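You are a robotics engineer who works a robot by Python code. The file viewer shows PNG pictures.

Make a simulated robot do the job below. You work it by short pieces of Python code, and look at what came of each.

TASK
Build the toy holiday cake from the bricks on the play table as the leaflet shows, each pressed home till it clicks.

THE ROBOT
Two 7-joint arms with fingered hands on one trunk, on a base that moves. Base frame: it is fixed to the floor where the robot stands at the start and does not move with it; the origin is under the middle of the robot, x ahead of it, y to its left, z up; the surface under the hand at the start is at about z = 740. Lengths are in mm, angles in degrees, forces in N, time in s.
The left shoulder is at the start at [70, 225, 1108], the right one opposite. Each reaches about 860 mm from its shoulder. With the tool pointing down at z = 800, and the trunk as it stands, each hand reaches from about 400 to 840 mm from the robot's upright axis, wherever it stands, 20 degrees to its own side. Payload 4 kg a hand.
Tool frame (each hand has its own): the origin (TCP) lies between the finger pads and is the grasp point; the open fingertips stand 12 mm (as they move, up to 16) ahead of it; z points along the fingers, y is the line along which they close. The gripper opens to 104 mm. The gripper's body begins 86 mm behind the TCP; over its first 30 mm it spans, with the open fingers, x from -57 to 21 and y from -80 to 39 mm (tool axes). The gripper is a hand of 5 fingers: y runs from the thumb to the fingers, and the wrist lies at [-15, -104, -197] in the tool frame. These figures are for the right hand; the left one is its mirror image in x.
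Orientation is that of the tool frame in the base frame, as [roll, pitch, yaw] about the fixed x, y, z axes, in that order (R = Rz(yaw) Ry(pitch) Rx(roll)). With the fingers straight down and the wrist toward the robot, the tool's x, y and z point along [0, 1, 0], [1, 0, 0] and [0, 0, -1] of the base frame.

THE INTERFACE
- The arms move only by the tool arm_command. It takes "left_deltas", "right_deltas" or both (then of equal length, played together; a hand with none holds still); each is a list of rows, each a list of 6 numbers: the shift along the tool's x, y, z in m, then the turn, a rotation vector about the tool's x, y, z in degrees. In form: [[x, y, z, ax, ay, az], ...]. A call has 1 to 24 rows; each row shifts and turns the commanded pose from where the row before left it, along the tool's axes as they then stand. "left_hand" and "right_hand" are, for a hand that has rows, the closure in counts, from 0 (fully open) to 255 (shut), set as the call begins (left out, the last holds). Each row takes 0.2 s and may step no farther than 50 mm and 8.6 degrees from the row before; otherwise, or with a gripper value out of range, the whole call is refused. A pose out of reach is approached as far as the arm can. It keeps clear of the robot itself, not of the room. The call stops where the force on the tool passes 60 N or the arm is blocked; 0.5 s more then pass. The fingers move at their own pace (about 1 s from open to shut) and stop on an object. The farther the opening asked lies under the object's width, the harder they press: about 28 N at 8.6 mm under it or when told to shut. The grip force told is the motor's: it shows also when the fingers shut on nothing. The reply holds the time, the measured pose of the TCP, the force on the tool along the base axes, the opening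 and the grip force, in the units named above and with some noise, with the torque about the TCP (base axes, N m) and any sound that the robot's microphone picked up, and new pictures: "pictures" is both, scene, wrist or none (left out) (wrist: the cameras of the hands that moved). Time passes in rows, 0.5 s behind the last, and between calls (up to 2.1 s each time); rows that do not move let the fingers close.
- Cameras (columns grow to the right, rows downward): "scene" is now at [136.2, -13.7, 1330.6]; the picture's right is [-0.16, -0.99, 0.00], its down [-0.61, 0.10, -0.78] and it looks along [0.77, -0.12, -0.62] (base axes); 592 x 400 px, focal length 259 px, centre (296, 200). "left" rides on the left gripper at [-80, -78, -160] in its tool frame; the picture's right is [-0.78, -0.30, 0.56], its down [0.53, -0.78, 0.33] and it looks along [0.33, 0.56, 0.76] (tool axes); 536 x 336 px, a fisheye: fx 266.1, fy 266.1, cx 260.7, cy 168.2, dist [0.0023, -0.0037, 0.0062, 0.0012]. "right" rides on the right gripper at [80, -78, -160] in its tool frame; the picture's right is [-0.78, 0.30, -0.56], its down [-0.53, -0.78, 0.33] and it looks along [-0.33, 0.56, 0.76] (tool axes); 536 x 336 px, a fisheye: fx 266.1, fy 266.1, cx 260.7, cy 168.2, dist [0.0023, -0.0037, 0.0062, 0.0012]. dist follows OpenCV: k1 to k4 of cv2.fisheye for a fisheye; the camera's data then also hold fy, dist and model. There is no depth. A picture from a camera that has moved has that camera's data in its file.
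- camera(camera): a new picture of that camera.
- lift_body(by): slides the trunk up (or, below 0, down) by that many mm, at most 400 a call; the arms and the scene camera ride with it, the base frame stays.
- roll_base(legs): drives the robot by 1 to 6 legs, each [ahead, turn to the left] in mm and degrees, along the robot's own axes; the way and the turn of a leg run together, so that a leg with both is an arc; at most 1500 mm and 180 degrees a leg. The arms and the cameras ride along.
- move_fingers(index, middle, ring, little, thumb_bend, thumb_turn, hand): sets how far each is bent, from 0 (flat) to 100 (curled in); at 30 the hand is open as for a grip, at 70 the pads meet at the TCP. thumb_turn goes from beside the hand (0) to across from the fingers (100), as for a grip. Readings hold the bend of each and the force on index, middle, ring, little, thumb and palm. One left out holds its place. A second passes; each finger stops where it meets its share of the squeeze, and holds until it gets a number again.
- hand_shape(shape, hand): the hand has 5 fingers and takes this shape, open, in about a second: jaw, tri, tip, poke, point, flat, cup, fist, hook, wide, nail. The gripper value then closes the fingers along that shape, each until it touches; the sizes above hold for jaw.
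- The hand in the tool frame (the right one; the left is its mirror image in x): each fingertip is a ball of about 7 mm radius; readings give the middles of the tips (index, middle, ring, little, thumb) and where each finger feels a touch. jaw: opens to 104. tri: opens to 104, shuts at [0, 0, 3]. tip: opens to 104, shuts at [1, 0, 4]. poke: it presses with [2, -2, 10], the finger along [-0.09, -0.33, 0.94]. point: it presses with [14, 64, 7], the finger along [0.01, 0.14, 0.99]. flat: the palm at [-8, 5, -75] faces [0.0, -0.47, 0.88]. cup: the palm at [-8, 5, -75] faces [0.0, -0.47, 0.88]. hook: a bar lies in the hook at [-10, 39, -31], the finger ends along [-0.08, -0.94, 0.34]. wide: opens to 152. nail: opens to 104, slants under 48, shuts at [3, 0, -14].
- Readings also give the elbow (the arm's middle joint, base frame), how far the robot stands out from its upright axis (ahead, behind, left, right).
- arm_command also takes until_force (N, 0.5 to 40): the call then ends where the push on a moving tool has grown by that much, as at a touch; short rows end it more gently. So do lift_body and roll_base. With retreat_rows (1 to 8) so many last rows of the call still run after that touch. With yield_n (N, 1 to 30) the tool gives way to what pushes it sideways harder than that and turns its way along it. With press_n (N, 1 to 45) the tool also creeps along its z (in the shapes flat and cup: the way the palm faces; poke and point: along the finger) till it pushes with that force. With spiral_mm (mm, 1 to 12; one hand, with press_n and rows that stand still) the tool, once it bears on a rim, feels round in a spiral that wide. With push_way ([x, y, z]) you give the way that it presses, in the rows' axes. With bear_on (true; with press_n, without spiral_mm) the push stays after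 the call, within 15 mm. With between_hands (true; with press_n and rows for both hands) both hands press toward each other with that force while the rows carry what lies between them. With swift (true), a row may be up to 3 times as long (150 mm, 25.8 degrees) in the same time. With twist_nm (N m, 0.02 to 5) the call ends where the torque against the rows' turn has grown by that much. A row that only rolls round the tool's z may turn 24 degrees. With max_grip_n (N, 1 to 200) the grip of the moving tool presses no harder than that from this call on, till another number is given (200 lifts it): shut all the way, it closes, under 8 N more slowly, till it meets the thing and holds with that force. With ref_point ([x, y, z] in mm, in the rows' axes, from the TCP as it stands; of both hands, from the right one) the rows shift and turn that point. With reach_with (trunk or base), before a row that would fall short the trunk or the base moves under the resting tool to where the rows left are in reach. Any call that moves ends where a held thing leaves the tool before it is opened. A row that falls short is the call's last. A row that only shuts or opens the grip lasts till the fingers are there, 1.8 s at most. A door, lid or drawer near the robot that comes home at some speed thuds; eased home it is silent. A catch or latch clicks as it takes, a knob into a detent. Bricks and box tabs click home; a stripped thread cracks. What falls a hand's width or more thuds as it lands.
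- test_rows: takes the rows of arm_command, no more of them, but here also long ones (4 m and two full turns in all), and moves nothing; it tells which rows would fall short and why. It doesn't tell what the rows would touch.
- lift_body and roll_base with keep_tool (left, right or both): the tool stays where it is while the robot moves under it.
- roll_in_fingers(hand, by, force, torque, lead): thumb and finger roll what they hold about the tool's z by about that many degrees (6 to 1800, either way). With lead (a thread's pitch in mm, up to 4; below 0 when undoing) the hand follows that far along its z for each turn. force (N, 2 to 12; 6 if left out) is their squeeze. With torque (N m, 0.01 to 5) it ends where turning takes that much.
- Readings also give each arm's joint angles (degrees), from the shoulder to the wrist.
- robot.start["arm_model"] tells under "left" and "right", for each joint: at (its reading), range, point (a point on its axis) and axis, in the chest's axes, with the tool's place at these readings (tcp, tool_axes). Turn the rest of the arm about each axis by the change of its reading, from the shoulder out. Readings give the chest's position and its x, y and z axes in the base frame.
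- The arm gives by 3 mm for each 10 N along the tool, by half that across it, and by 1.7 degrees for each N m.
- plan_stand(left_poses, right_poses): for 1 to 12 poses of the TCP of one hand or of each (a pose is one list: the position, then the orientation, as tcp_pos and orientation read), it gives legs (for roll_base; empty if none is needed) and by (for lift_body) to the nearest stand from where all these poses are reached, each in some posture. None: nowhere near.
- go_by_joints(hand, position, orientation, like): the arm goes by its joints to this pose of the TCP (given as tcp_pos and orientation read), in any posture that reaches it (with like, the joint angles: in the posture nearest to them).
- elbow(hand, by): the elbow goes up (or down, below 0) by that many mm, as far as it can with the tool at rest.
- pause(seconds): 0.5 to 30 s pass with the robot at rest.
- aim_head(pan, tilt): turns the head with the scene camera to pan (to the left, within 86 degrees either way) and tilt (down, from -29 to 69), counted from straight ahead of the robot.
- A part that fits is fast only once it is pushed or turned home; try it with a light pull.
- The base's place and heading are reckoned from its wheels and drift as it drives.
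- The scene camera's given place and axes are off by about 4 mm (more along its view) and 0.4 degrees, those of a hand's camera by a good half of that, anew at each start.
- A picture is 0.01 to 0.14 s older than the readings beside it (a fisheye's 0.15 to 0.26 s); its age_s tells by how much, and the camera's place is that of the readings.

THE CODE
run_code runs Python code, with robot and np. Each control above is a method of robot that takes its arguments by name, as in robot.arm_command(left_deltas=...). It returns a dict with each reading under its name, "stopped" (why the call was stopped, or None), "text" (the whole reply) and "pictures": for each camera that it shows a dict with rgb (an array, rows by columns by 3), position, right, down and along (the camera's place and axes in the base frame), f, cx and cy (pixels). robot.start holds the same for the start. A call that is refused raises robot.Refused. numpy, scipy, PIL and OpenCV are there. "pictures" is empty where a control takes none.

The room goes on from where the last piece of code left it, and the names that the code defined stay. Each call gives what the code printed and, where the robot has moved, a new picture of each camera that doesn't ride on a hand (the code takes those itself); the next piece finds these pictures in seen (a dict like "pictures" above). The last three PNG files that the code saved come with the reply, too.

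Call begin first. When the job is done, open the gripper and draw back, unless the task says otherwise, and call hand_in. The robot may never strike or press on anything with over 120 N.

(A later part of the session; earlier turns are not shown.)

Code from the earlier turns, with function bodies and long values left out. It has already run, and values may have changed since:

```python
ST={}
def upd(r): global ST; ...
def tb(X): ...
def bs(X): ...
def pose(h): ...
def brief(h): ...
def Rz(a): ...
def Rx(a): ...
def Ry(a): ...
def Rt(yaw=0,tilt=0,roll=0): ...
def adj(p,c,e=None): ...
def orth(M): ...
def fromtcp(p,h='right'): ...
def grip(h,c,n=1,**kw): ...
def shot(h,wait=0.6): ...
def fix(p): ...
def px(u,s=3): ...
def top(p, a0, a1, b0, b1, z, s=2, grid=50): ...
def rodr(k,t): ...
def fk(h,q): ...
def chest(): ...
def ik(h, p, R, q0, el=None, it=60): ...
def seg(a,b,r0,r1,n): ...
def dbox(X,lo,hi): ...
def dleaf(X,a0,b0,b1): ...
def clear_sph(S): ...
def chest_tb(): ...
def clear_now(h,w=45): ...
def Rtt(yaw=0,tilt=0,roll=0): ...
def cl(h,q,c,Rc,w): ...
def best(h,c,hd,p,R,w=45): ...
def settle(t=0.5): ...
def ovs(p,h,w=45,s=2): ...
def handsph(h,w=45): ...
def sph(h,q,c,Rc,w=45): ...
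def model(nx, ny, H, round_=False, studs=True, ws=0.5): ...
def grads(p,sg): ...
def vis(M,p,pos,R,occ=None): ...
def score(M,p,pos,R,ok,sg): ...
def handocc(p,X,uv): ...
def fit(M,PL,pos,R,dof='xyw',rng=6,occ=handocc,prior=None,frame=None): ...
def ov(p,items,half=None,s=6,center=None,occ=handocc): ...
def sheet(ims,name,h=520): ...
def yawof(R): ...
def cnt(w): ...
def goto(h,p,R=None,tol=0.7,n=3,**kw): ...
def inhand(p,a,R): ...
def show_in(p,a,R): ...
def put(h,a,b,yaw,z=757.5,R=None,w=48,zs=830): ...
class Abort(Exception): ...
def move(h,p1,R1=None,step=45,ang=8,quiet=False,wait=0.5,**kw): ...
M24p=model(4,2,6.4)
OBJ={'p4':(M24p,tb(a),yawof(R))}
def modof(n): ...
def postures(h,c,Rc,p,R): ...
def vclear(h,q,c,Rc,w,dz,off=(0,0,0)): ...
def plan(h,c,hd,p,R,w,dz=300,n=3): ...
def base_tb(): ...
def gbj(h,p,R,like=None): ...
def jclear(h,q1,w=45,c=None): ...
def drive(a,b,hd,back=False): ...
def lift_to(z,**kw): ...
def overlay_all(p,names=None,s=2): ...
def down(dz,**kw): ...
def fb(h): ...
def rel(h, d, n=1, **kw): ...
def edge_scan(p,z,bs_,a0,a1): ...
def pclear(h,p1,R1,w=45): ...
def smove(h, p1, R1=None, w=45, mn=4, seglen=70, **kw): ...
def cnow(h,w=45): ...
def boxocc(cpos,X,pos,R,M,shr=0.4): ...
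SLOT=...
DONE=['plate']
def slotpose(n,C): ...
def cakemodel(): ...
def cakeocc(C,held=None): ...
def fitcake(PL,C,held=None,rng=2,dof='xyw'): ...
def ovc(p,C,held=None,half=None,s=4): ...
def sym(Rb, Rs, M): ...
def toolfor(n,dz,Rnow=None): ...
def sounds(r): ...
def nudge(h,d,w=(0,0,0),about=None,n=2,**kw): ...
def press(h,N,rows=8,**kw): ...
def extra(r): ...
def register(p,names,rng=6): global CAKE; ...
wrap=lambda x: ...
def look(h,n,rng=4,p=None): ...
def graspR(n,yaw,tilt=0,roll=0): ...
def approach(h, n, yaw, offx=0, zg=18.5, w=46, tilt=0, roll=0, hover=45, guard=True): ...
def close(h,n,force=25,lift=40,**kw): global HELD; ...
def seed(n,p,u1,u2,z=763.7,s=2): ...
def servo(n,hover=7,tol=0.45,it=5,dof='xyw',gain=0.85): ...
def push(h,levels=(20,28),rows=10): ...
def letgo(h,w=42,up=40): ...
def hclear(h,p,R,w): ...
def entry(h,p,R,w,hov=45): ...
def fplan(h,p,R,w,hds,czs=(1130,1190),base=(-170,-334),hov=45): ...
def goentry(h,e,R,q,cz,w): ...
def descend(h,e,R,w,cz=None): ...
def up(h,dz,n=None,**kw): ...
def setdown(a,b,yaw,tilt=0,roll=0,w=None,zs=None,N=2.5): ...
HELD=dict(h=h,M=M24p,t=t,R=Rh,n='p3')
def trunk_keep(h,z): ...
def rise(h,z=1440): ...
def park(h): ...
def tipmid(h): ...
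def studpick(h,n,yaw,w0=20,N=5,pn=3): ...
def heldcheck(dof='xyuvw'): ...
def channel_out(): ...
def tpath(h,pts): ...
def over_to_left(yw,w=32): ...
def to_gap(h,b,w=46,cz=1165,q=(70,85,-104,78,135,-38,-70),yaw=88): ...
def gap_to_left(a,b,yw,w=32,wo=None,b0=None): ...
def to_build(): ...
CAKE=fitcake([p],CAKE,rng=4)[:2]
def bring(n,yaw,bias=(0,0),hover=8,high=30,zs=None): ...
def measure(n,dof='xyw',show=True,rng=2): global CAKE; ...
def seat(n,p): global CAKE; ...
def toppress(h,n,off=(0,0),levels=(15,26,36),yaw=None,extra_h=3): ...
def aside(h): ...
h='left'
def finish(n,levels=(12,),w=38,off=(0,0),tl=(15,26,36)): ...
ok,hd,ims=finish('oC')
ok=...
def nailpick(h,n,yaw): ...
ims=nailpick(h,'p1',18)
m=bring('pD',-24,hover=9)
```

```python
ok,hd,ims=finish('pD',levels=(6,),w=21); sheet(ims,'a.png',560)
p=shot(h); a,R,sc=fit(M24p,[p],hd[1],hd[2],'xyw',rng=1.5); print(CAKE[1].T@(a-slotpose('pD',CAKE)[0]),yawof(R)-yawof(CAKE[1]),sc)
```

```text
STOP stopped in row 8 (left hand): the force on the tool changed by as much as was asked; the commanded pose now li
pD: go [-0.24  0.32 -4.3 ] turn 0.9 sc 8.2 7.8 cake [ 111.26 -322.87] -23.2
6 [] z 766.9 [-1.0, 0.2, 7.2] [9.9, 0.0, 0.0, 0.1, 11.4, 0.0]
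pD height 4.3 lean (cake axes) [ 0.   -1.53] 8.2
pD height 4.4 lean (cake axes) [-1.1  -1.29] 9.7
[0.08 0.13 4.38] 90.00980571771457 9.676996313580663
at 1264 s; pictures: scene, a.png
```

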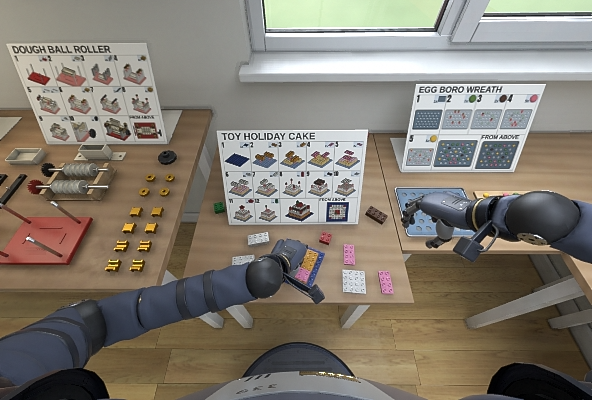

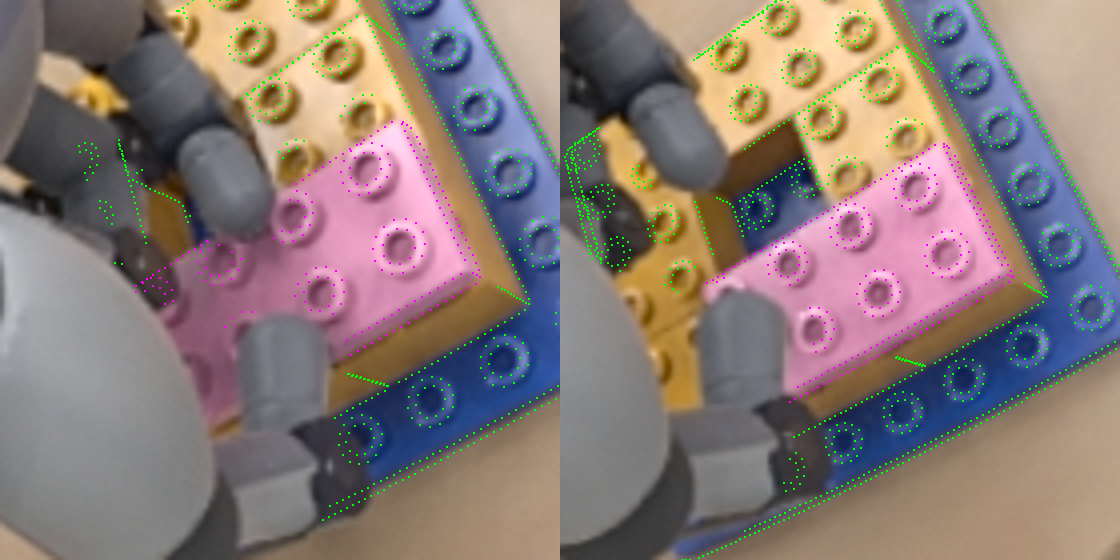

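```python
ok,im=toppress(h,'pD'); print(ok); im.save('a.png')
```

```text
STOP stopped in row 6 (left hand): the force on the tool changed by as much as was asked; the commanded pose now li
15 [] z 790.7 [-0.8, 1.2, 13.8] [4.0, 3.8, 0.0, 0.1, 5.9, 0.1]
26 ['heard: click'] z 786.1 [3.0, -2.2, 19.4] [18.3, 6.4, 0.0, 0.0, 0.1, 0.1]
pD height 1.0 lean (cake axes) [ 0.5  -0.31] 9.7
True
at 1288 s; pictures: scene, a.png
```

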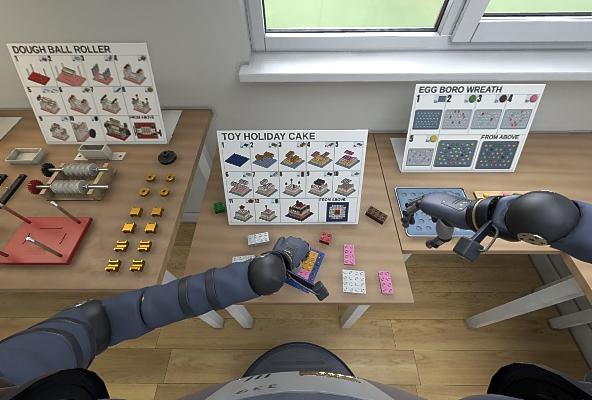

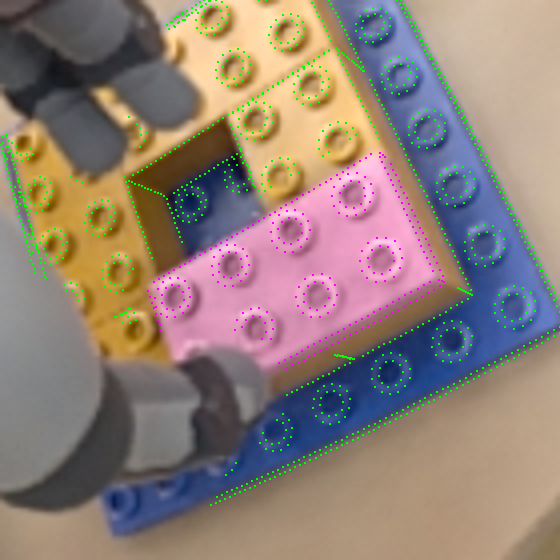

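```python
DONE.append('pD'); del OBJ['p1']
def check_on(n,hd):
    h=HELD['h']; p=shot(h); ps,Rs=slotpose(n,CAKE); M=SLOT[n][0]
    oc=cakeocc(CAKE)(p,M['P']@hd[2].T+hd[1],None)
    a,R,sc=fit(M,[p],ps+[0,0,3.8],Rs,'xyw' if M['nx']>1 else 'xy',rng=2,occ=lambda p,X,uv:oc)
    d=CAKE[1].T@(a-ps); w=wrap(yawof(R)-yawof(Rs)); print('rests off by',d[:2],round(w,1),round(sc,1))
    return np.linalg.norm(d[:2])<1.3 and abs(w)<2
def plate_step(h,name,slot,pyaw,yaw,bias=(0,0)):
    ims=nailpick(h,name,pyaw)[1:]
    m=bring(slot,yaw,hover=9 if not any(bias) else 7.5,bias=bias,high=22)
    ok,hd,im=finish(slot,levels=(6,),w=21); ims.append(im[1])
    if check_on(slot,hd):
        ok,im=toppress(h,slot); ims.append(im)
    print('CLICK' if ok else 'NOT HOME'); sheet(ims,'a.png',420)
    if ok: DONE.append(slot); del OBJ[name]
plate_step(h,'p4','pC',18,-24)
```

```text
p4 [ 42.93 -85.16] -71.8 moved [ 0.45 -0.63] sc 7.2
p4 [ 43.34 -84.73] -72.0 moved [0.41 0.42] sc 6.8
p4 [ 42.64 -85.48] -71.6 moved [-0.7  -0.74] sc 6.7
p4 [ 43.64 -85.39] -71.9 moved [1.   0.09] sc 6.8
STOP stopped in row 8 (left hand): the force on the tool changed by as much as was asked; the commanded pose now li
left tb=[ 41.94 -81.38 740.1 ] o=[179.7   0.2 123.5] F=[ 0.1 -0.2  2.7] w=20.2 g=0.0 
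    [[-2.6, 17.1, -13.9], [9.1, -3.9, -46.9], [25.0, -7.0, -55.4], [37.6, -8.2, -62.8], [-2.2, -18.0, -15.1]] [2.4, 0.0, 0.1, 0.1, 0.2, 0.1] [[-6.1, 12.9, -6.8], None, None, None, None]
p4 [ 43.43 -83.15] -72.0 moved [-0.21  2.24] sc 6.6
in hand [-1.91  0.71 -0.02] tilt x,y [-0.25  0.34] yaw 0.25
left tb=[ 42.16 -81.34 740.2 ] o=[179.7   0.3 123.5] F=[ 0.6 -0.6  2.1] w=17.0 g=5.0 
    [[-3.2, 15.4, -13.9], [9.1, -3.1, -55.1], [25.2, -5.5, -62.2], [36.0, -6.4, -67.1], [-1.2, -16.7, -15.3]] [6.2, 0.1, 0.0, 0.1, 5.1, 0.0] [[-2.9, 10.5, -8.5], None, None, None, [-2.6, -12.3, -8.1]]
p4 [ 43.31 -82.36] -70.7 moved [-0.12  0.79] sc 6.5
in hand [-1.08  0.76  0.11] tilt x,y [-0.27  0.34] yaw -1.15
in hand [-0.93  0.91  0.11] tilt x,y [-2.06  1.17] yaw -3.12
16.4 [4.8, 0.0, 0.0, 0.0, 5.1, 0.0]
pC: go [ -0.29  -1.48 -23.62] turn 1.4 sc 7.6 9.7 cake [ 110.15 -322.59] -23.7
pC: go [ 0.47  0.36 -9.42] turn 0.4 sc 7.9 9.8 cake [ 110.35 -323.4 ] -23.8
pC: go [ 0.61 -0.77 -8.85] turn 0.3 sc 8.1 10.0 cake [ 110.12 -322.69] -23.8
pC: go [-0.01  0.2  -8.53] turn 0.4 sc 7.9 9.5 cake [ 110.43 -322.76] -23.8
STOP stopped in row 8 (left hand): the force on the tool changed by as much as was asked; the commanded pose now li
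pC: go [-0.56 -0.39 -2.5 ] turn -0.1 sc 7.9 9.7 cake [ 109.42 -323.9 ] -24.3
6 [] z 768.2 [-1.2, 1.1, 6.0] [7.1, 0.0, 0.1, 0.1, 10.1, 0.0]
pC height 3.5 lean (cake axes) [0.11 0.38] 8.0
pC height 4.5 lean (cake axes) [-0.39 -0.37] 9.2
rests off by [0.13 0.03] 0.3 9.1
STOP stopped in row 5 (left hand): the force on the tool changed by as much as was asked; the commanded pose now li
15 [] z 790.4 [2.5, -1.7, 11.4] [9.8, 0.0, 0.0, 0.0, 0.0, 0.1]
26 [] z 785.6 [5.3, -0.4, 24.7] [0.2, 16.8, 0.0, 0.0, 11.6, 0.0]
36 ['heard: click'] z 785.4 [0.4, 1.2, 36.1] [1.3, 24.2, 0.1, 0.1, 15.5, 0.0]
pC height -4.2 lean (cake axes) [14.74  2.21] 4.2
CLICK
at 1358 s; pictures: scene, a.png
```

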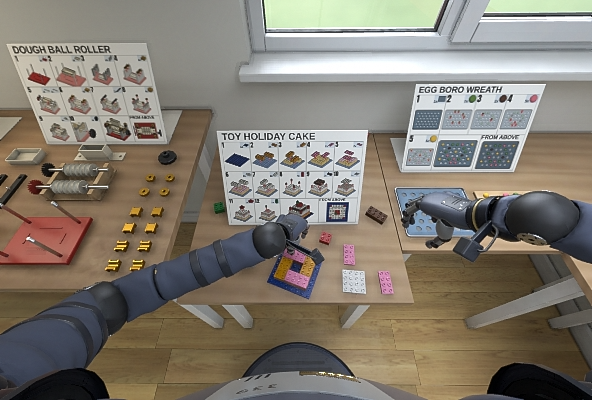

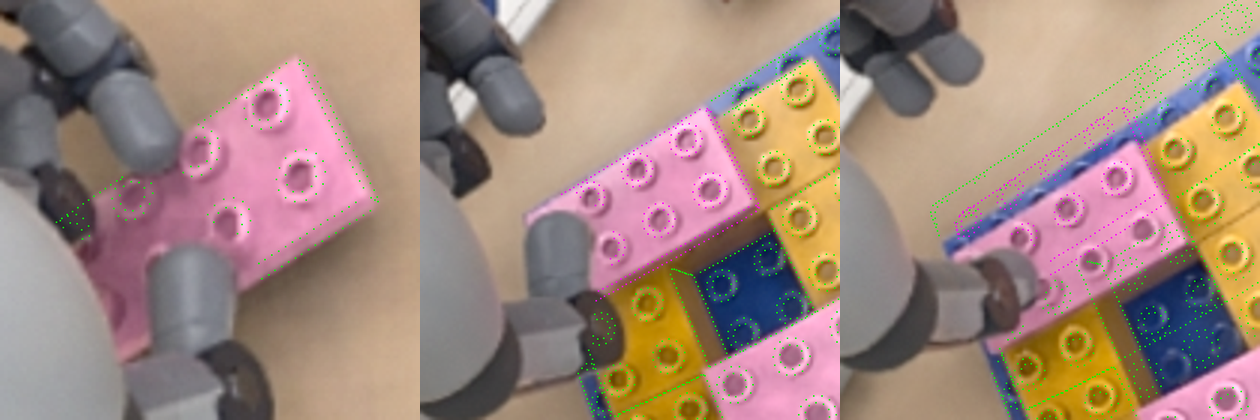

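```python
def refit(h,rng=9,p=None):
    global CAKE
    p=shot(h) if p is None else p
    res=[]
    for dy in (-4,0,4):
        C0=(CAKE[0],CAKE[1]@Rz(dy)); res.append(fitcake([p],C0,rng=rng))
    c=max(res,key=lambda r:r[2]); CAKE=c[:2]; print('cake',tb(c[0])[:2],round(yawof(c[1]),1),round(c[2],1)); return p
move(h,CAKE[0]+Rt(-24)@np.array([25,25,0.])+[0,0,90],Rt(-24))
p=refit(h,12); ovc(p,CAKE).save('a.png')
def verify(n,p):
    DONE.remove(n); hd=seat(n,p); DONE.append(n); return hd
for n in ('pC','pD'): verify(n,p)
```

```text
cake [  93.34 -321.02] -21.2 9.3
pC height 0.7 lean (cake axes) [-0.12 -0.08] 10.1
pD height 0.4 lean (cake axes) [ 0.43 -0.52] 11.5
at 1360 s; pictures: scene, a.png
```

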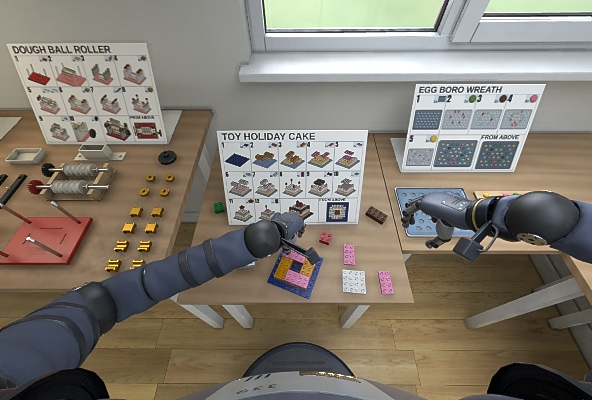

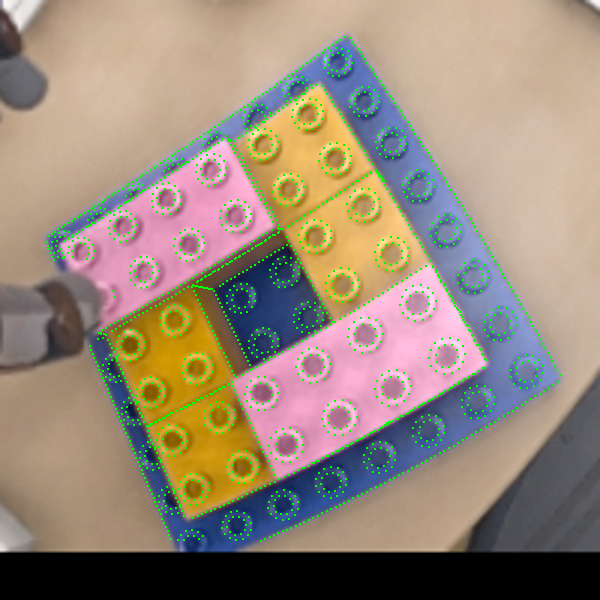

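```python
aside('left'); h='right'
def servo(n,hover=7,tol=0.45,it=5,dof='xyw',gain=0.85,fb_=(0,0)):
    h=HELD['h']
    for i in range(it):
        m=measure(n,dof); d=m['d']+[0,0,hover]+CAKE[1]@np.array([fb_[0],fb_[1],0.]); w=np.array([0,0,m['w'][2]])
        if np.linalg.norm(d[:2])<tol and abs(w[2])<0.7 and abs(d[2])<2: break
        if abs(d[2])<1.2: d[2]=0
        if abs(w[2])<0.4: w*=0
        nudge(h,d*gain,w*gain,m['held'][1])
    return m
ims=nailpick(h,'p2',-4)
m=bring('pA',-22,hover=10,high=22); m=servo('pA',8.5,fb_=(0.4,-0.4))
r=nudge(h,[0,0,-10],n=10,until_force=3); m=measure('pA'); fb(h)
ok=push(h,(6,)); p=shot(h); hd=seat('pA',p); ims.append(ovc(p,CAKE,hd,half=70,s=4)); sheet(ims[1:],'a.png',560)
```

```text
p2 [ 140.24 -479.96] 176.3 moved [1.74 2.75] sc 6.7
p2 [ 139.43 -479.84] 176.4 moved [-0.81  0.12] sc 5.3
p2 [ 139.67 -480.28] 176.3 moved [ 0.24 -0.44] sc 5.1
STOP stopped in row 6 (right hand): the force on the tool changed by as much as was asked; the commanded pose now l
right tb=[ 140.02 -482.68  742.  ] o=[179.9   0.1 101.8] F=[-0.9 -0.8  2.9] w=20.6 g=0.0 
    [[2.8, 17.1, -13.5], [-8.9, -4.0, -46.8], [-25.9, -6.9, -54.6], [-35.8, -7.9, -60.7], [1.4, -18.2, -15.1]] [0.0, 0.0, 0.0, 0.0, 3.4, 0.0] [None, None, None, None, [6.8, -20.6, -7.9]]
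p2 [ 139.76 -480.03] 176.1 moved [0.09 0.25] sc 4.8
in hand [ 2.51 -0.91  2.51] tilt x,y [-0.15  0.1 ] yaw 0.42
right tb=[ 139.58 -482.76  740.4 ] o=[179.8   0.1 101.8] F=[0.8 0.4 2.4] w=8.6 g=4.4 
    [[3.2, 9.8, -15.4], [-8.2, -2.9, -56.3], [-24.4, -5.0, -63.6], [-37.4, -6.4, -68.9], [3.2, -9.4, -17.2]] [2.3, 0.0, 0.0, 0.0, 1.9, 0.0] [[2.9, 5.2, -8.9], None, None, None, [5.0, -12.4, -10.0]]
p2 [ 138.46 -479.42] 176.8 moved [-1.3   0.61] sc 3.6
in hand [ 2.69 -1.45  0.67] tilt x,y [-0.15  0.24] yaw -0.28
STOP stopped in row 3 (right hand): the held thing left the tool; the commanded pose is now the measured one
in hand [ 5.48 -5.67  0.63] tilt x,y [2.59 5.71] yaw -3.46
0.0 [0.1, 0.0, 0.0, 0.0, 0.1, 0.0]
Traceback (most recent call last):
  File "code118", line 12, in <module>
    ims=nailpick(h,'p2',-4)
  File "code113", line 11, in nailpick
    if ST[h+'_grip_width']<11: raise Abort('not held')
                               ^^^^^^^^^^^^^^^^^^^^^^^
Abort: not held
at 1384 s; pictures: scene
```

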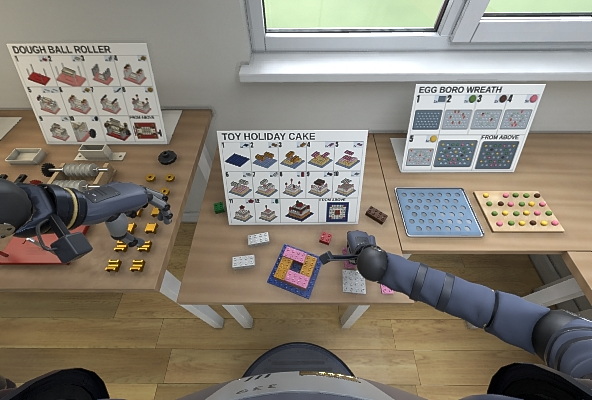

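```python
up(h,30); grip(h,cnt(20),2); look(h,'p2',rng=6)
ims=nailpick(h,'p2',86)
m=bring('pA',68,hover=10,high=22); m=servo('pA',8.5,fb_=(0.4,-0.4))
ok,hd,im=finish('pA',levels=(6,),w=21); good=check_on('pA',hd); sheet([ims[1]]+im,'a.png',450)
```

```text
p2 [ 130.11 -478.63] -177.6 moved [-8.35  0.79] sc 6.4
p2 [ 130.14 -481.02] -177.6 moved [ 0.02 -2.39] sc 6.8
p2 [ 130.18 -479.82] -178.4 moved [0.05 1.2 ] sc 6.3
p2 [ 130.66 -480.34] -178.2 moved [ 0.48 -0.51] sc 6.4
STOP stopped in row 8 (right hand): the force on the tool changed by as much as was asked; the commanded pose now l
right tb=[ 133.4  -477.66  738.9 ] o=[-179.9    0.3 -163. ] F=[ 0.  -0.1  2.8] w=19.4 g=0.1 
    [[2.4, 16.7, -12.9], [-9.0, -2.9, -47.7], [-25.3, -7.1, -55.7], [-37.3, -8.9, -61.5], [2.2, -18.2, -14.4]] [2.8, 0.0, 0.1, 0.0, 0.0, 0.0] [[6.3, 12.6, -6.7], None, None, None, None]
p2 [ 130.15 -480.33] -178.5 moved [-0.51  0.  ] sc 6.2
in hand [ 3.25 -1.97 -1.37] tilt x,y [-0.32 -0.17] yaw 0.28
right tb=[ 133.16 -477.8   738.5 ] o=[-179.9    0.4 -163. ] F=[0.5 0.  2.4] w=17.0 g=5.1 
    [[1.9, 14.6, -13.6], [-8.9, -3.1, -57.1], [-25.4, -4.5, -63.4], [-37.3, -5.9, -69.0], [2.2, -16.9, -15.2]] [8.9, 0.1, 0.0, 0.0, 5.8, 0.1] [[4.9, 11.6, -7.9], None, None, None, [4.5, -11.8, -7.9]]
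p2 [ 129.65 -479.54] -179.3 moved [-0.49  0.8 ] sc 6.0
in hand [ 3.69 -1.39 -1.17] tilt x,y [-0.42 -0.13] yaw 1.04
in hand [ 2.4  -1.41 -1.19] tilt x,y [6.01 1.3 ] yaw 3.88
16.8 [6.2, 0.0, 0.1, 0.0, 4.7, 0.0]
Traceback (most recent call last):
  File "code119", line 4, in <module>
    m=bring('pA',68,hover=10,high=22); m=servo('pA',8.5,fb_=(0.4,-0.4))
  File "code108", line 9, in bring
    smove(h,np.r_[pt[:2],zs],Rr,step=25,seglen=150,w=32)
    ~~~~~^^^^^^^^^^^^^^^^^^^^^^^^^^^^^^^^^^^^^^^^^^^^^^^
  File "code49", line 18, in smove
    move(h,pt,Rr,**kw)
    ~~~~^^^^^^^^^^^^^^
  File "code30", line 20, in move
    raise Abort(f"off {e:.1f} mm {ea:.1f} deg; {r['text'].splitlines()[-1]}; {brief(h)}")
Abort: off 11.8 mm 28.8 deg; head pan, tilt: [-0.1, 54.9]; right tb=[ 115.6  -420.24  815.9 ] o=[-179.7   -0.3    5.1] F=[0.  0.1 0.4] w=16.1 g=4.6 el=[  94.   -536.56 1232.8 ] q=[  83.8    0.4 -133.9   85.3   91.7  -82.2 -172.4] stop=None
at 1426 s; pictures: scene
```

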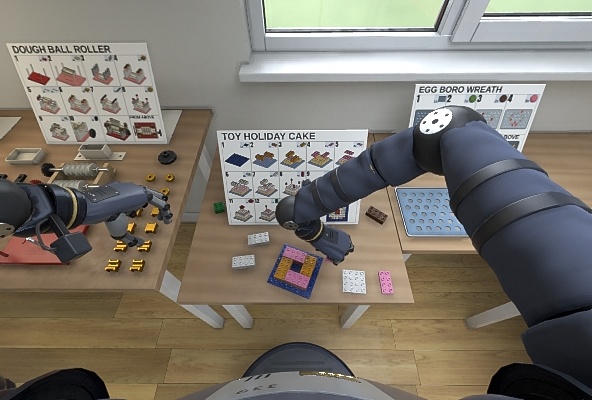

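```python
def hyaw(h):
    y=yawof(pose(h)[1])-90
    return wrap(y-85)+85 if h=='right' else wrap(y+85)-85
def bring(n,yaw,bias=(0,0),hover=8,high=30,zs=None):
    h=HELD['h']; pt,Rr=toolfor(n,0,Rt(yaw)); bv=CAKE[1]@np.array([bias[0],bias[1],0.])
    zs=max(pose(h)[0][2],pt[2]+high+30) if zs is None else zs
    p0=pose(h)[0]
    if p0[2]<zs-3: move(h,np.r_[p0[:2],zs],step=20)
    y0=hyaw(h)
    if abs(yaw-y0)>120: smove(h,np.r_[(p0[:2]+pt[:2])/2,zs],Rt((yaw+y0)/2),step=25,seglen=150,w=32)
    smove(h,np.r_[pt[:2],zs],Rr,step=25,seglen=150,w=32)
    move(h,pt+bv+[0,0,high],Rr,step=15)
    for i in range(3):
        m=measure(n,rng=3 if i==0 else 1.5); d=m['d']+bv+[0,0,high]
        if not any(bias) or (np.linalg.norm(d[:2])<0.7 and abs(m['w'][2])<0.8): break
        nudge(h,d*[1,1,0],[0,0,m['w'][2]],m['held'][1])
    if any(bias):
        r=nudge(h,[0,0,m['d'][2]+hover],n=10,until_force=3)
        if r['stopped']: fb(h); m=measure(n); m['im'].save('a.png'); raise Abort('touched early')
    else: nudge(h,m['d']+[0,0,hover],[0,0,m['w'][2]],m['held'][1],n=5)
    return servo(n,hover-1,tol=0.55,it=4)
def reheld():
    h=HELD['h']; M=HELD['M']; p=shot(h); b=fit(M,[p],p['pt']+p['Rt']@HELD['t'],p['Rt']@HELD['R'],'xyuvw' if M['nx']>1 else 'xy',rng=1.5); show_in(p,*b[:2]); HELD['t'],HELD['R']=inhand(p,*b[:2]); return ov(p,[(M,*b[:2])],half=55,s=5)
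print(hyaw(h))
for yw in (220,170,120,80): smove(h,bs([115,-420,825]),Rt(yw),w=30,ang=6)
print(brief(h)); im0=reheld()
m=bring('pA',68,hover=10,high=22); m=servo('pA',8.5,fb_=(0.4,-0.4))
ok,hd,im=finish('pA',levels=(6,),w=21); good=check_on('pA',hd); sheet([im0]+im,'a.png',450)
```

```text
259.830433142169
right tb=[ 113.67 -420.85  825.6 ] o=[ 179.9    0.2 -174.6] F=[-0.6 -0.8 -0.5] w=15.1 g=5.5 el=[  12.66 -760.86 1199.7 ] q=[  73.6   43.1 -117.8  103.7   79.3  -20.2  -19.5] stop=None
in hand [ 4.31 -2.41 -1.18] tilt x,y [0.22 4.23] yaw 2.79
pA: go [ -2.17   0.18 -22.3 ] turn 1.0 sc 6.7 7.0 cake [  90.78 -323.01] -21.0
pA: go [ -0.66  -0.16 -10.78] turn 0.3 sc 7.1 7.4 cake [  91.22 -321.85] -21.0
pA: go [ -0.76   0.17 -10.65] turn 0.2 sc 6.9 7.4 cake [  92.15 -321.11] -21.1
pA: go [-0.24 -0.24 -8.23] turn -0.2 sc 6.5 7.6 cake [  91.93 -320.74] -21.2
pA: go [-0.35 -0.07 -8.23] turn -0.0 sc 6.7 7.6 cake [  91.89 -320.63] -21.2
pA: go [ 0.88  0.06 -7.77] turn -0.0 sc 6.4 7.4 cake [  91.07 -321.61] -21.2
pA: go [-0.77  0.5  -7.43] turn 0.1 sc 6.9 7.2 cake [  92.06 -321.62] -21.1
STOP stopped in row 4 (right hand): the force on the tool changed by as much as was asked; the commanded pose now l
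pA: go [-0.9   0.25 -6.64] turn -1.1 sc 6.7 7.4 cake [  91.4  -321.91] -21.3
6 [] z 770.3 [1.2, -0.5, 4.3] [13.4, 0.0, 0.0, 0.1, 11.2, 0.0]
pA height 7.8 lean (cake axes) [-10.89 -22.38] 6.6
pA height 6.1 lean (cake axes) [ 0.27 -7.18] 7.5
rests off by [1.34 1.24] 1.4 7.1
at 1464 s; pictures: scene, a.png
```

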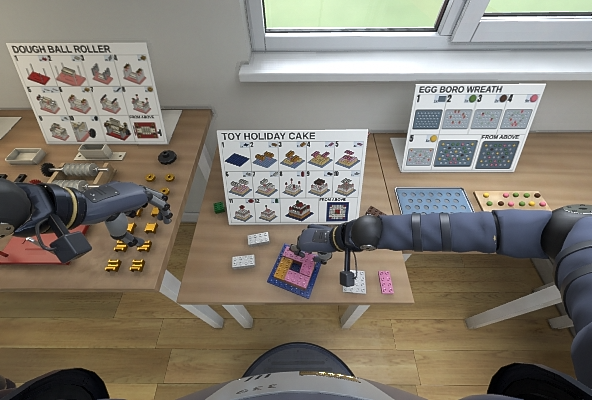

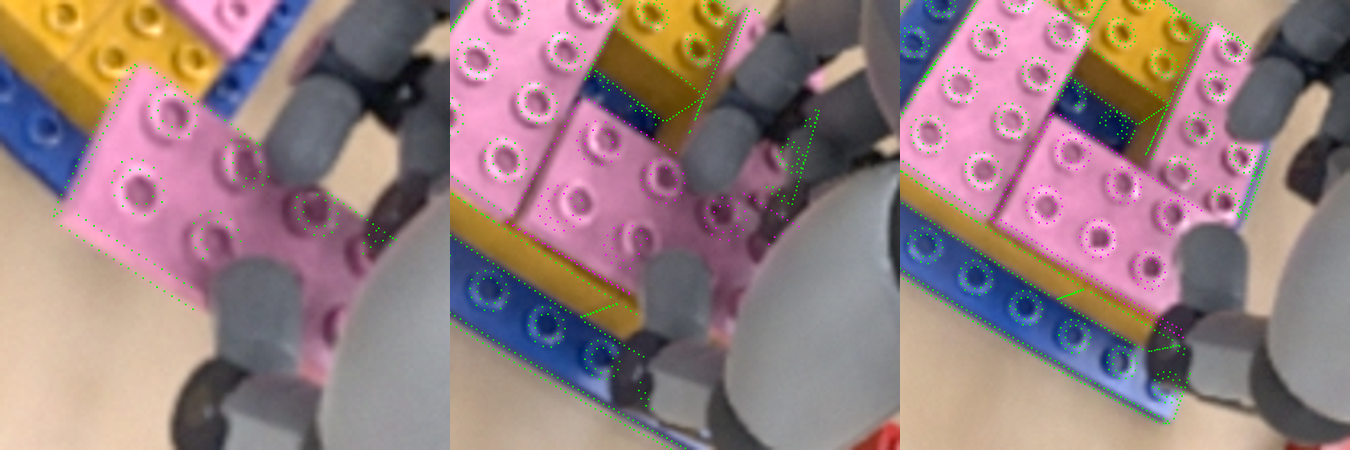

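```python
def views(h,center,yaws,dz=75,off=(-28,28)):
    out=[]
    for yw in yaws:
        Rg=Rt(yw); o=np.array([off[0] if h=='right' else -off[0],off[1],0.]); move(h,center+Rg@o+[0,0,dz],Rg); out.append(shot(h))
    return out
def rest(n,PL):
    global CAKE
    ps,Rs=slotpose(n,CAKE); M=SLOT[n][0]; res=[]
    for p in PL:
        c=fitcake([p],CAKE,(M,ps+[0,0,4],Rs),rng=3); C=c[:2]
        # express this view in the common cake pose
        q={k:v for k,v in p.items()}; Rr=CAKE[1]@C[1].T
        for k in ('position','pt'): q[k]=CAKE[0]+Rr@(p[k]-C[0])
        for k in ('right','down','along','Rt'): q[k]=Rr@p[k]
        res.append(q)
    oc={id(q):cakeocc(CAKE)(q,M['P']@Rs.T+ps+[0,0,4],None) for q in res}
    a,R,sc=max((fit(M,res,ps+[0,0,z0],Rs,'xyzuvw' if M['nx']>1 else 'xyzuv',rng=2,occ=lambda p,X,uv:oc[id(p)]) for z0 in (1,4.5)),key=lambda r:r[2])
    print(n,'offset',CAKE[1].T@(a-ps),'lean',np.degrees(CAKE[1].T@R[:,2])[:2],'yaw',round(wrap(yawof(R)-yawof(Rs)),1),'sc',round(sc,1))
    return (M,a,R),[ovc(q,CAKE,(M,a,R),half=60,s=5) for q in res]
ps,Rs=slotpose('pA',CAKE)
V=views(h,ps,(68,0),dz=55); hd,ims=rest('pA',V); sheet(ims,'a.png',600)
```

```text
pA offset [0.85 1.21 4.32] lean [-0.   -3.95] yaw 2.2 sc 8.3
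at 1469 s; pictures: scene, a.png
```

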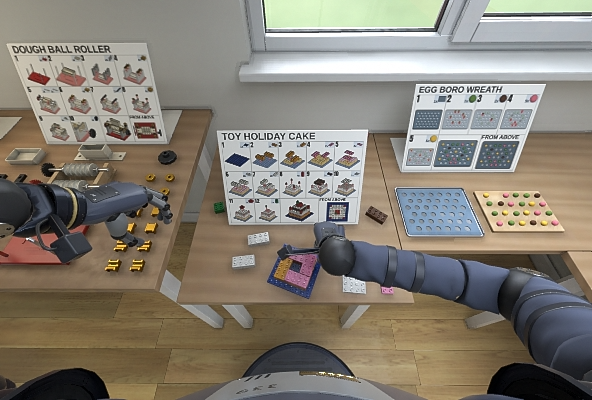

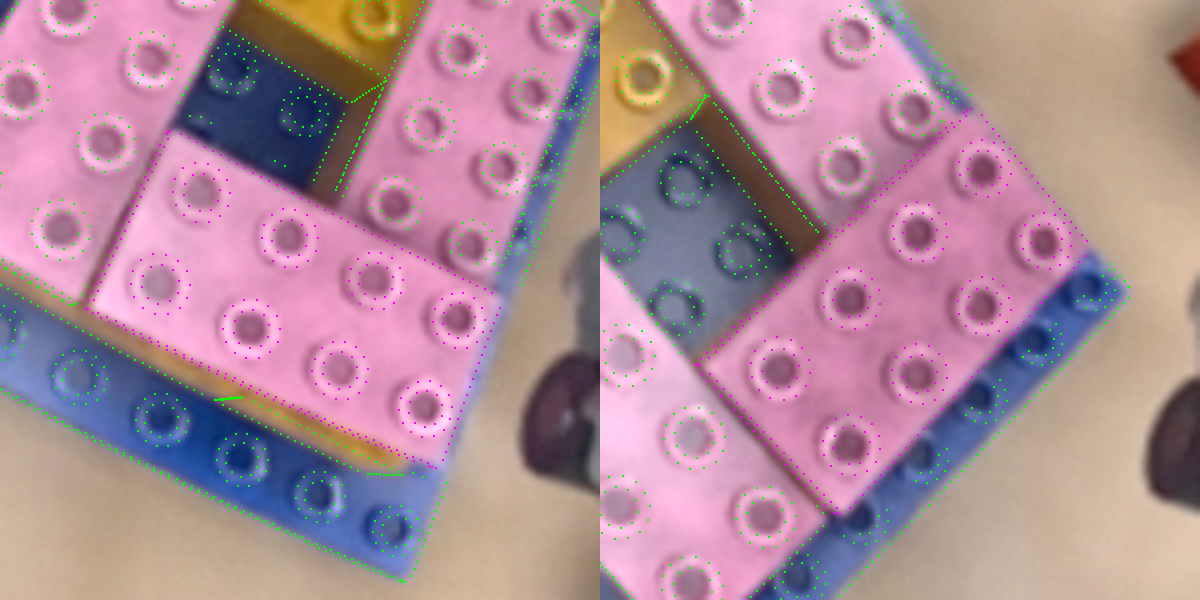

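```python
upd(robot.hand_shape(shape='poke',hand=h)); print(ST[h+'_fingertips'])
def tip_to(h,X,yaw,dz):
    tip=np.array(ST[h+'_fingertips'][0]); Rg=Rt(yaw)
    move(h,X+[0,0,dz+12]-Rg@tip,Rg,step=15)
    for i in range(2):
        p=shot(h); c=fitcake([p],CAKE,rng=2); nudge(h,X+(c[0]-CAKE[0])+[0,0,dz]-(p['pt']+p['Rt']@tip),n=2)
X=hd[1]+hd[2]@np.array([16,0,6.4+4.5])
tip_to(h,X,-21,10); nudge(h,[0,0,-12],n=10,until_force=1.5); fb(h)
nudge(h,CAKE[1]@np.array([-1.0,-3.2,0]),n=6,press_n=1.5,push_way=[0,0,1]); fb(h)
nudge(h,[0,0,40],n=6); grip(h,0,1) if False else None
upd(robot.hand_shape(shape='tri',hand=h)); grip(h,cnt(44),2)
V=views(h,ps,(0,),dz=55); refit(h,4,V[0]); V+=views(h,ps,(68,),dz=55); hd,ims=rest('pA',V); sheet(ims,'a.png',500)
```

```text
[[1.8, 2.2, 4.2], [-9.5, -3.5, -42.2], [-25.3, -7.0, -48.6], [-39.4, -8.6, -57.2], [10.4, 0.8, -40.5]]
STOP stopped in row 9 (right hand): the force on the tool changed by as much as was asked; the commanded pose now l
right tb=[ 109.4  -362.05  788.5 ] o=[179.7   0.   84.3] F=[ 0.1  1.  -0.1] w=0.2 g=0.1 
    [[2.3, 0.4, 3.4], [-9.1, -2.8, -46.7], [-24.8, -7.0, -55.1], [-37.3, -8.9, -62.2], [6.1, -3.2, -41.2]] [0.2, 0.0, 0.0, 0.0, 0.1, 0.1] None
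right tb=[ 105.63 -363.72  789.3 ] o=[179.7   0.1  84.3] F=[ 0.2  0.3 -0.2] w=0.2 g=0.0 
    [[2.3, 0.4, 3.4], [-9.1, -2.8, -46.7], [-24.8, -7.0, -55.1], [-37.3, -8.9, -62.2], [6.1, -3.2, -41.2]] [0.3, 0.1, 0.1, 0.0, 0.0, 0.0] None
cake [  92.33 -319.97] -21.2 6.8
pA offset [-0.23  0.02  2.98] lean [ 1.74 -0.3 ] yaw -0.1 sc 7.3
at 1489 s; pictures: scene, a.png
```

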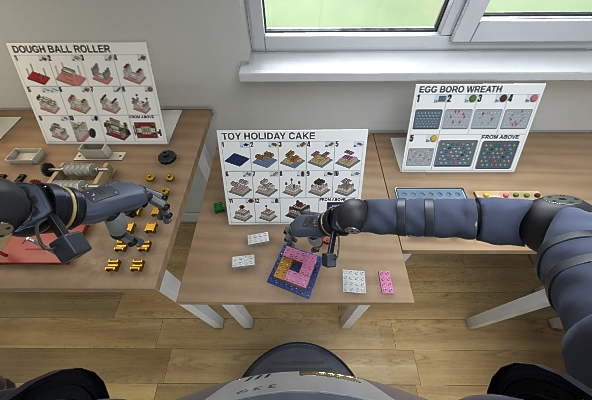

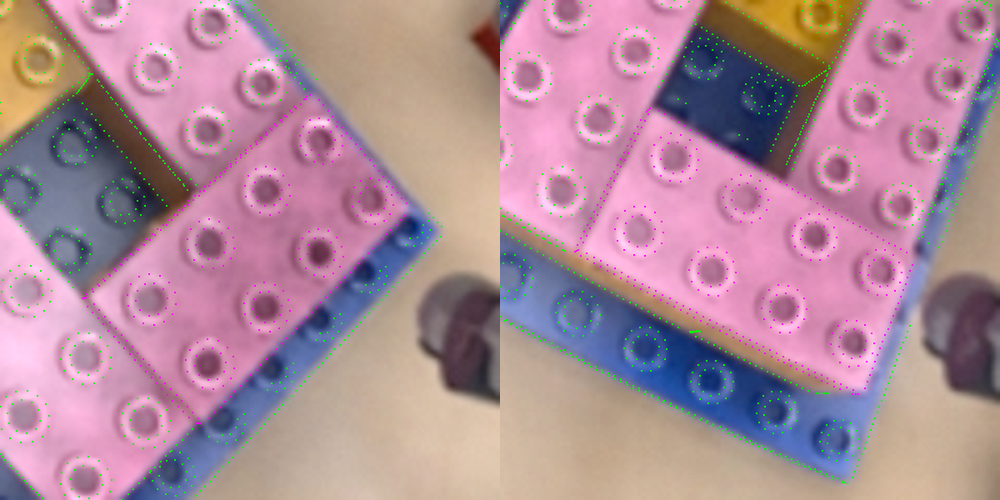

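```python
def toppress2(h,n,yaw,levels=(14,25,34),w=18,off=(0,0),shape='tip'):
    if ST[h+'_shape']!=shape: upd(robot.hand_shape(shape=shape,hand=h))
    ps,Rs=slotpose(n,CAKE); M=SLOT[n][0]; yw=yaw+((yawof(CAKE[1])-yaw+45)%90-45); Rg=Rt(yw)
    if shape!='poke': grip(h,cnt(w),3,max_grip_n=10)
    tm=np.array([0,-0.3,3.4]) if shape=='tip' else np.array([2.2 if h=='right' else -2.2,0.4,3.4])
    X=ps+CAKE[1]@np.array([off[0],off[1],0.])+[0,0,M['H']+4.5+3+8]
    move(h,X+[0,0,16]-Rg@tm,Rg,step=15)
    for i in range(2):
        p=shot(h); c=fitcake([p],CAKE,(M,ps,Rs)); nudge(h,X+(c[0]-CAKE[0])+[0,0,3]-(p['pt']+p['Rt']@tm),n=3)
    nudge(h,[0,0,-14],n=8,until_force=3); ok=push(h,levels); print(ST[h+'_fingertips'][0],ST[h+'_fingertips'][4])
    press(h,2,8); nudge(h,[0,0,45],n=7)
    if shape!='poke': grip(h,cnt(50),2)
    p=refit(h,6); hd=seat(n,p); return ok,ovc(p,CAKE,hd,half=70,s=4)
ok,im=toppress2(h,'pA',-21); im.save('a.png'); print(ok)
```

```text
STOP stopped in row 6 (right hand): the force on the tool changed by as much as was asked; the commanded pose now l
14 [] z 787.2 [0.7, -1.4, 14.2] [4.2, 0.0, 0.0, 0.0, 10.6, 0.1]
25 [] z 784.1 [-0.2, -4.4, 23.1] [12.6, 0.0, 0.0, 0.0, 14.0, 0.0]
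34 ['heard: click'] z 782.2 [-0.9, -4.9, 32.6] [17.1, 0.0, 0.1, 0.0, 18.2, 0.0]
[0.2, 11.4, 2.2] [-0.9, -13.0, 1.3]
STOP stopped in row 3 (right hand): the held thing left the tool; the commanded pose is now the measured one
cake [  92.28 -318.9 ] -20.9 6.9
pA height -1.4 lean (cake axes) [ 1.32 -0.06] 6.3
True
at 1513 s; pictures: scene, a.png
```

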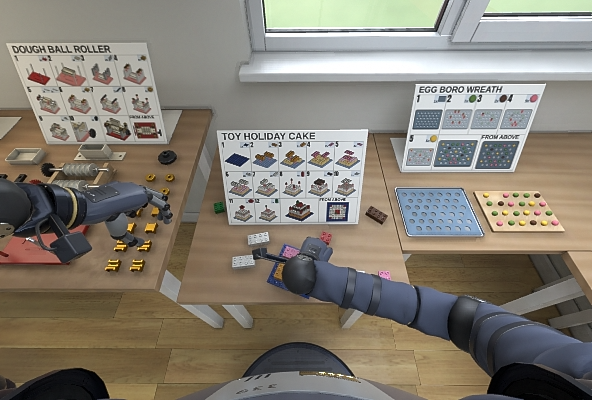

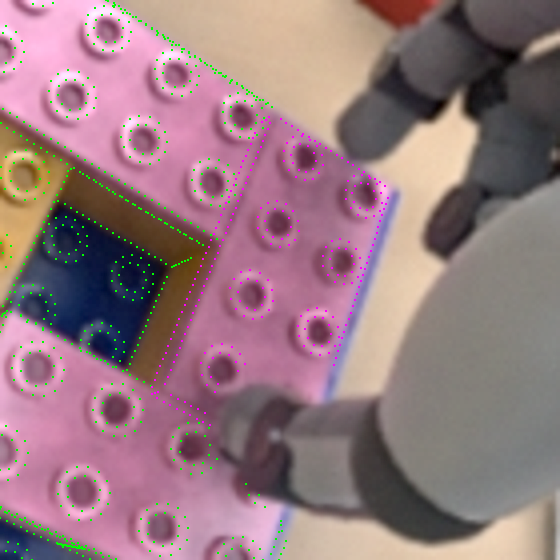

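```python
DONE.append('pA'); del OBJ['p2']; up(h,30)
def letgo(h,w=42,up_=40):
    press(h,1.5,10); grip(h,cnt(w),2); up(h,up_)
def land(n,bias,hover=8.5):
    h=HELD['h']
    m=servo(n,hover,fb_=bias,tol=0.6,it=3)
    r=nudge(h,[0,0,m['d'][2]+1.5],n=8,until_force=2.5); m=measure(n)
    if -m['d'][2]>6.0:
        print('touched high'); return False
    for i in range(2):
        d=m['d']*[1,1,0]
        if np.linalg.norm(d)<0.4 and abs(m['w'][2])<0.7: break
        nudge(h,d,[0,0,m['w'][2] if abs(m['w'][2])>0.6 else 0],m['held'][1],n=3); m=measure(n)
    return True
ims=nailpick(h,'p3',90); nudge(h,[0,0,40],n=6); settle(); smove(h,bs([100,-400,825]),Rt(70),w=30,step=20); im0=reheld()
m=bring('pB',69,hover=12,high=22)
good=land('pB',(-1.3,1.3))
if good: ok,hd,im=finish('pB',levels=(5,),w=21); good=check_on('pB',hd); sheet([im0]+im,'a.png',450)
```

```text
p3 [  55.27 -576.19] 0.1 moved [-2.73 -2.18] sc 6.5
p3 [  55.83 -577.58] -0.4 moved [ 0.56 -1.4 ] sc 6.2
p3 [  55.88 -577.49] -0.8 moved [0.05 0.09] sc 5.9
p3 [  55.73 -577.24] -0.5 moved [-0.14  0.25] sc 5.9
STOP stopped in row 8 (right hand): the force on the tool changed by as much as was asked; the commanded pose now l
right tb=[  59.72 -577.06  740.5 ] o=[ 180.     0.2 -165.6] F=[ 0.7 -0.8  4.2] w=18.8 g=0.0 
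    [[3.0, 17.2, -13.3], [-9.2, -4.3, -46.2], [-25.0, -6.7, -55.4], [-36.4, -9.2, -61.9], [2.7, -18.5, -14.8]] [4.1, 0.1, 0.0, 0.0, 0.0, 0.0] [[5.0, 13.4, -7.0], None, None, None, None]
p3 [  56.83 -577.23] -0.3 moved [1.09 0.01] sc 5.8
in hand [2.27 0.06 0.57] tilt x,y [-0.25  0.02] yaw -0.56
right tb=[  60.01 -577.14  740.1 ] o=[ 180.     0.2 -165.5] F=[0.5 0.8 2.8] w=16.2 g=5.0 
    [[2.8, 15.1, -14.0], [-9.1, -2.8, -56.6], [-25.2, -5.2, -63.7], [-36.5, -5.9, -69.4], [2.6, -16.9, -15.3]] [9.7, 0.0, 0.0, 0.0, 6.3, 0.1] [[4.3, 10.6, -6.8], None, None, None, [3.6, -11.6, -7.4]]
p3 [  56.25 -577.95] -1.2 moved [-0.58 -0.72] sc 6.0
in hand [ 3.12 -0.92  0.3 ] tilt x,y [-0.25 -0.  ] yaw 0.36
in hand [ 2.98 -0.84  0.3 ] tilt x,y [1.05 1.33] yaw 1.24
16.1 [7.5, 0.0, 0.0, 0.1, 5.9, 0.0]
in hand [ 3.   -1.87  0.26] tilt x,y [ 8.51 -1.61] yaw 4.83
pB: go [  0.14  -1.27 -22.22] turn -2.6 sc 5.9 8.0 cake [  92.45 -320.9 ] -20.9
pB: go [  3.14   2.12 -12.65] turn -0.2 sc 6.1 8.2 cake [  91.55 -321.23] -21.6
pB: go [ -2.27  -0.85 -10.87] turn 0.0 sc 6.1 7.9 cake [  92.2  -321.35] -20.8
pB: go [ -0.31  -1.37 -11.49] turn 0.4 sc 5.7 8.1 cake [  91.62 -320.95] -21.4
pB: go [  2.61   0.81 -10.36] turn 1.2 sc 5.6 8.4 cake [  91.63 -321.07] -21.4
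pB: go [-1.8  -1.53 -9.69] turn -0.5 sc 5.7 8.0 cake [  92.14 -320.39] -21.0
pB: go [  2.77   1.78 -11.56] turn 0.2 sc 5.9 8.2 cake [  91.48 -321.26] -21.7
pB: go [ 2.36 -2.61 -9.52] turn 2.4 sc 5.5 8.1 cake [  92.83 -320.67] -21.7
STOP stopped in row 7 (right hand): the force on the tool changed by as much as was asked; the commanded pose now l
pB: go [ 1.66 -0.1  -3.81] turn 0.9 sc 6.6 8.0 cake [  95.26 -321.5 ] -21.4
pB: go [ 1.59 -0.07 -4.15] turn 0.2 sc 6.8 8.3 cake [  96.62 -321.63] -21.2
pB: go [ 0.82 -2.02 -3.82] turn -4.1 sc 7.0 8.2 cake [  97.06 -322.71] -21.2
STOP stopped in row 4 (right hand): the force on the tool changed by as much as was asked; the commanded pose now l
pB: go [ 1.71 -0.63 -3.47] turn -0.8 sc 7.0 8.2 cake [  97.19 -322.81] -21.2
5 [] z 769.0 [-0.1, -0.7, 4.7] [14.2, 0.0, 0.1, 0.0, 10.5, 0.0]
pB height 8.2 lean (cake axes) [-10.17   2.41] 5.6
pB height 11.5 lean (cake axes) [-14.53   1.97] 6.1
rests off by [-2.26  2.79] 5.7 8.5
at 1579 s; pictures: scene, a.png
```

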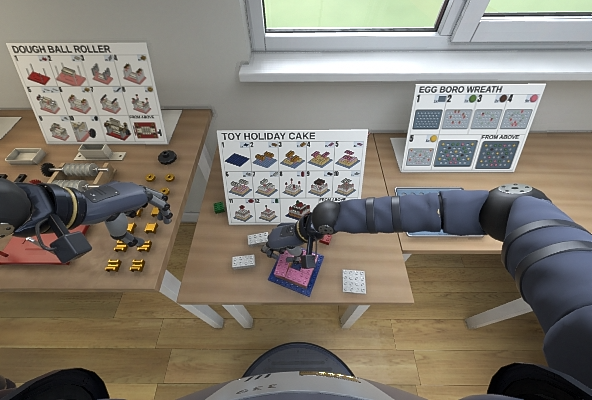

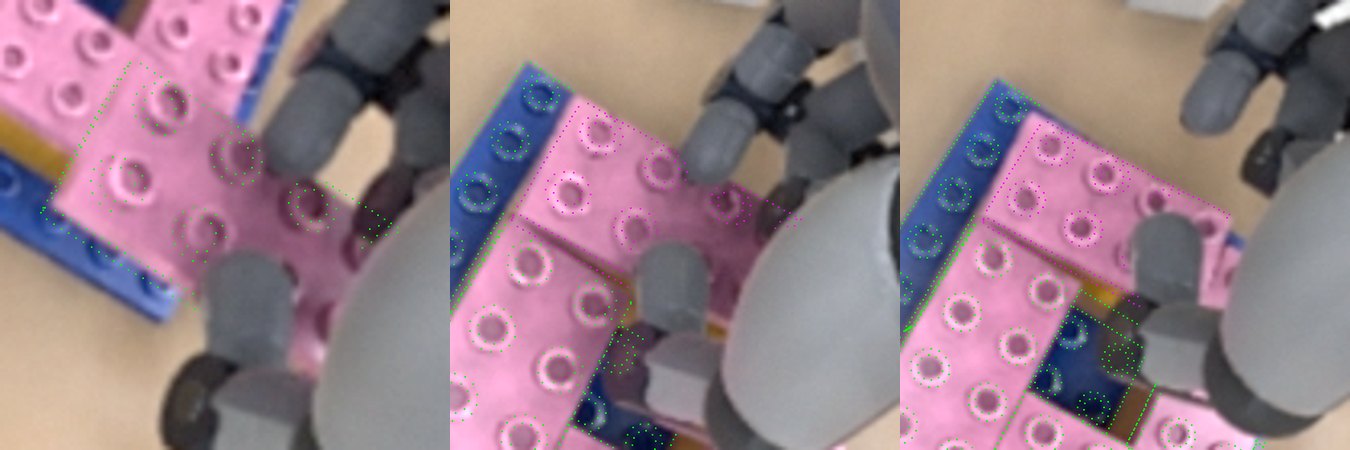

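```python
print(brief(h))
upd(robot.hand_shape(shape='tri',hand=h)) if pose(h)[0][2]>805 else print('low')
ps,Rs=slotpose('pB',CAKE)
V=views(h,ps,(69,),dz=62); refit(h,4,V[0]); V+=views(h,ps,(0,),dz=62)
def rest(n,PL,z0s=(1,4.5,8),leans=((0,0),)):
    ps,Rs=slotpose(n,CAKE); M=SLOT[n][0]; res=[]
    for p in PL:
        c=fitcake([p],CAKE,(M,ps+[0,0,4],Rs),rng=3); C=c[:2]
        q={k:v for k,v in p.items()}; Rr=CAKE[1]@C[1].T
        for k in ('position','pt'): q[k]=CAKE[0]+Rr@(p[k]-C[0])
        for k in ('right','down','along','Rt'): q[k]=Rr@p[k]
        res.append(q)
    oc={id(q):cakeocc(CAKE)(q,M['P']@Rs.T+ps+[0,0,4],None) for q in res}
    a,R,sc=max((fit(M,res,ps+[0,0,z0],CAKE[1]@Ry(l[0])@Rx(-l[1])@CAKE[1].T@Rs,'xyzuvw' if M['nx']>1 else 'xyzuv',rng=3,occ=lambda p,X,uv:oc[id(p)]) for z0 in z0s for l in leans),key=lambda r:r[2])
    print(n,'offset',CAKE[1].T@(a-ps),'lean',np.degrees(CAKE[1].T@R[:,2])[:2],'yaw',round(wrap(yawof(R)-yawof(Rs)),1),'sc',round(sc,1))
    return (M,a,R),[ovc(q,CAKE,(M,a,R),half=60,s=5) for q in res]
hd,ims=rest('pB',V,leans=((0,0),(-5,0))); sheet(ims,'a.png',600)
```

```text
right tb=[  94.23 -285.87  808.8 ] o=[-178.6   -8.6  179.9] F=[ 0.5  0.3 -0.5] w=20.5 g=0.1 el=[  42.08 -668.65 1127.7 ] q=[  61.7   24.4 -104.    93.8   68.1  -32.1    2.4] stop=None
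cake [  97.16 -322.13] -20.9 6.9
pB offset [-1.88  2.95  3.24] lean [ 1.4  -0.88] yaw 5.4 sc 9.1
at 1586 s; pictures: scene, a.png
```

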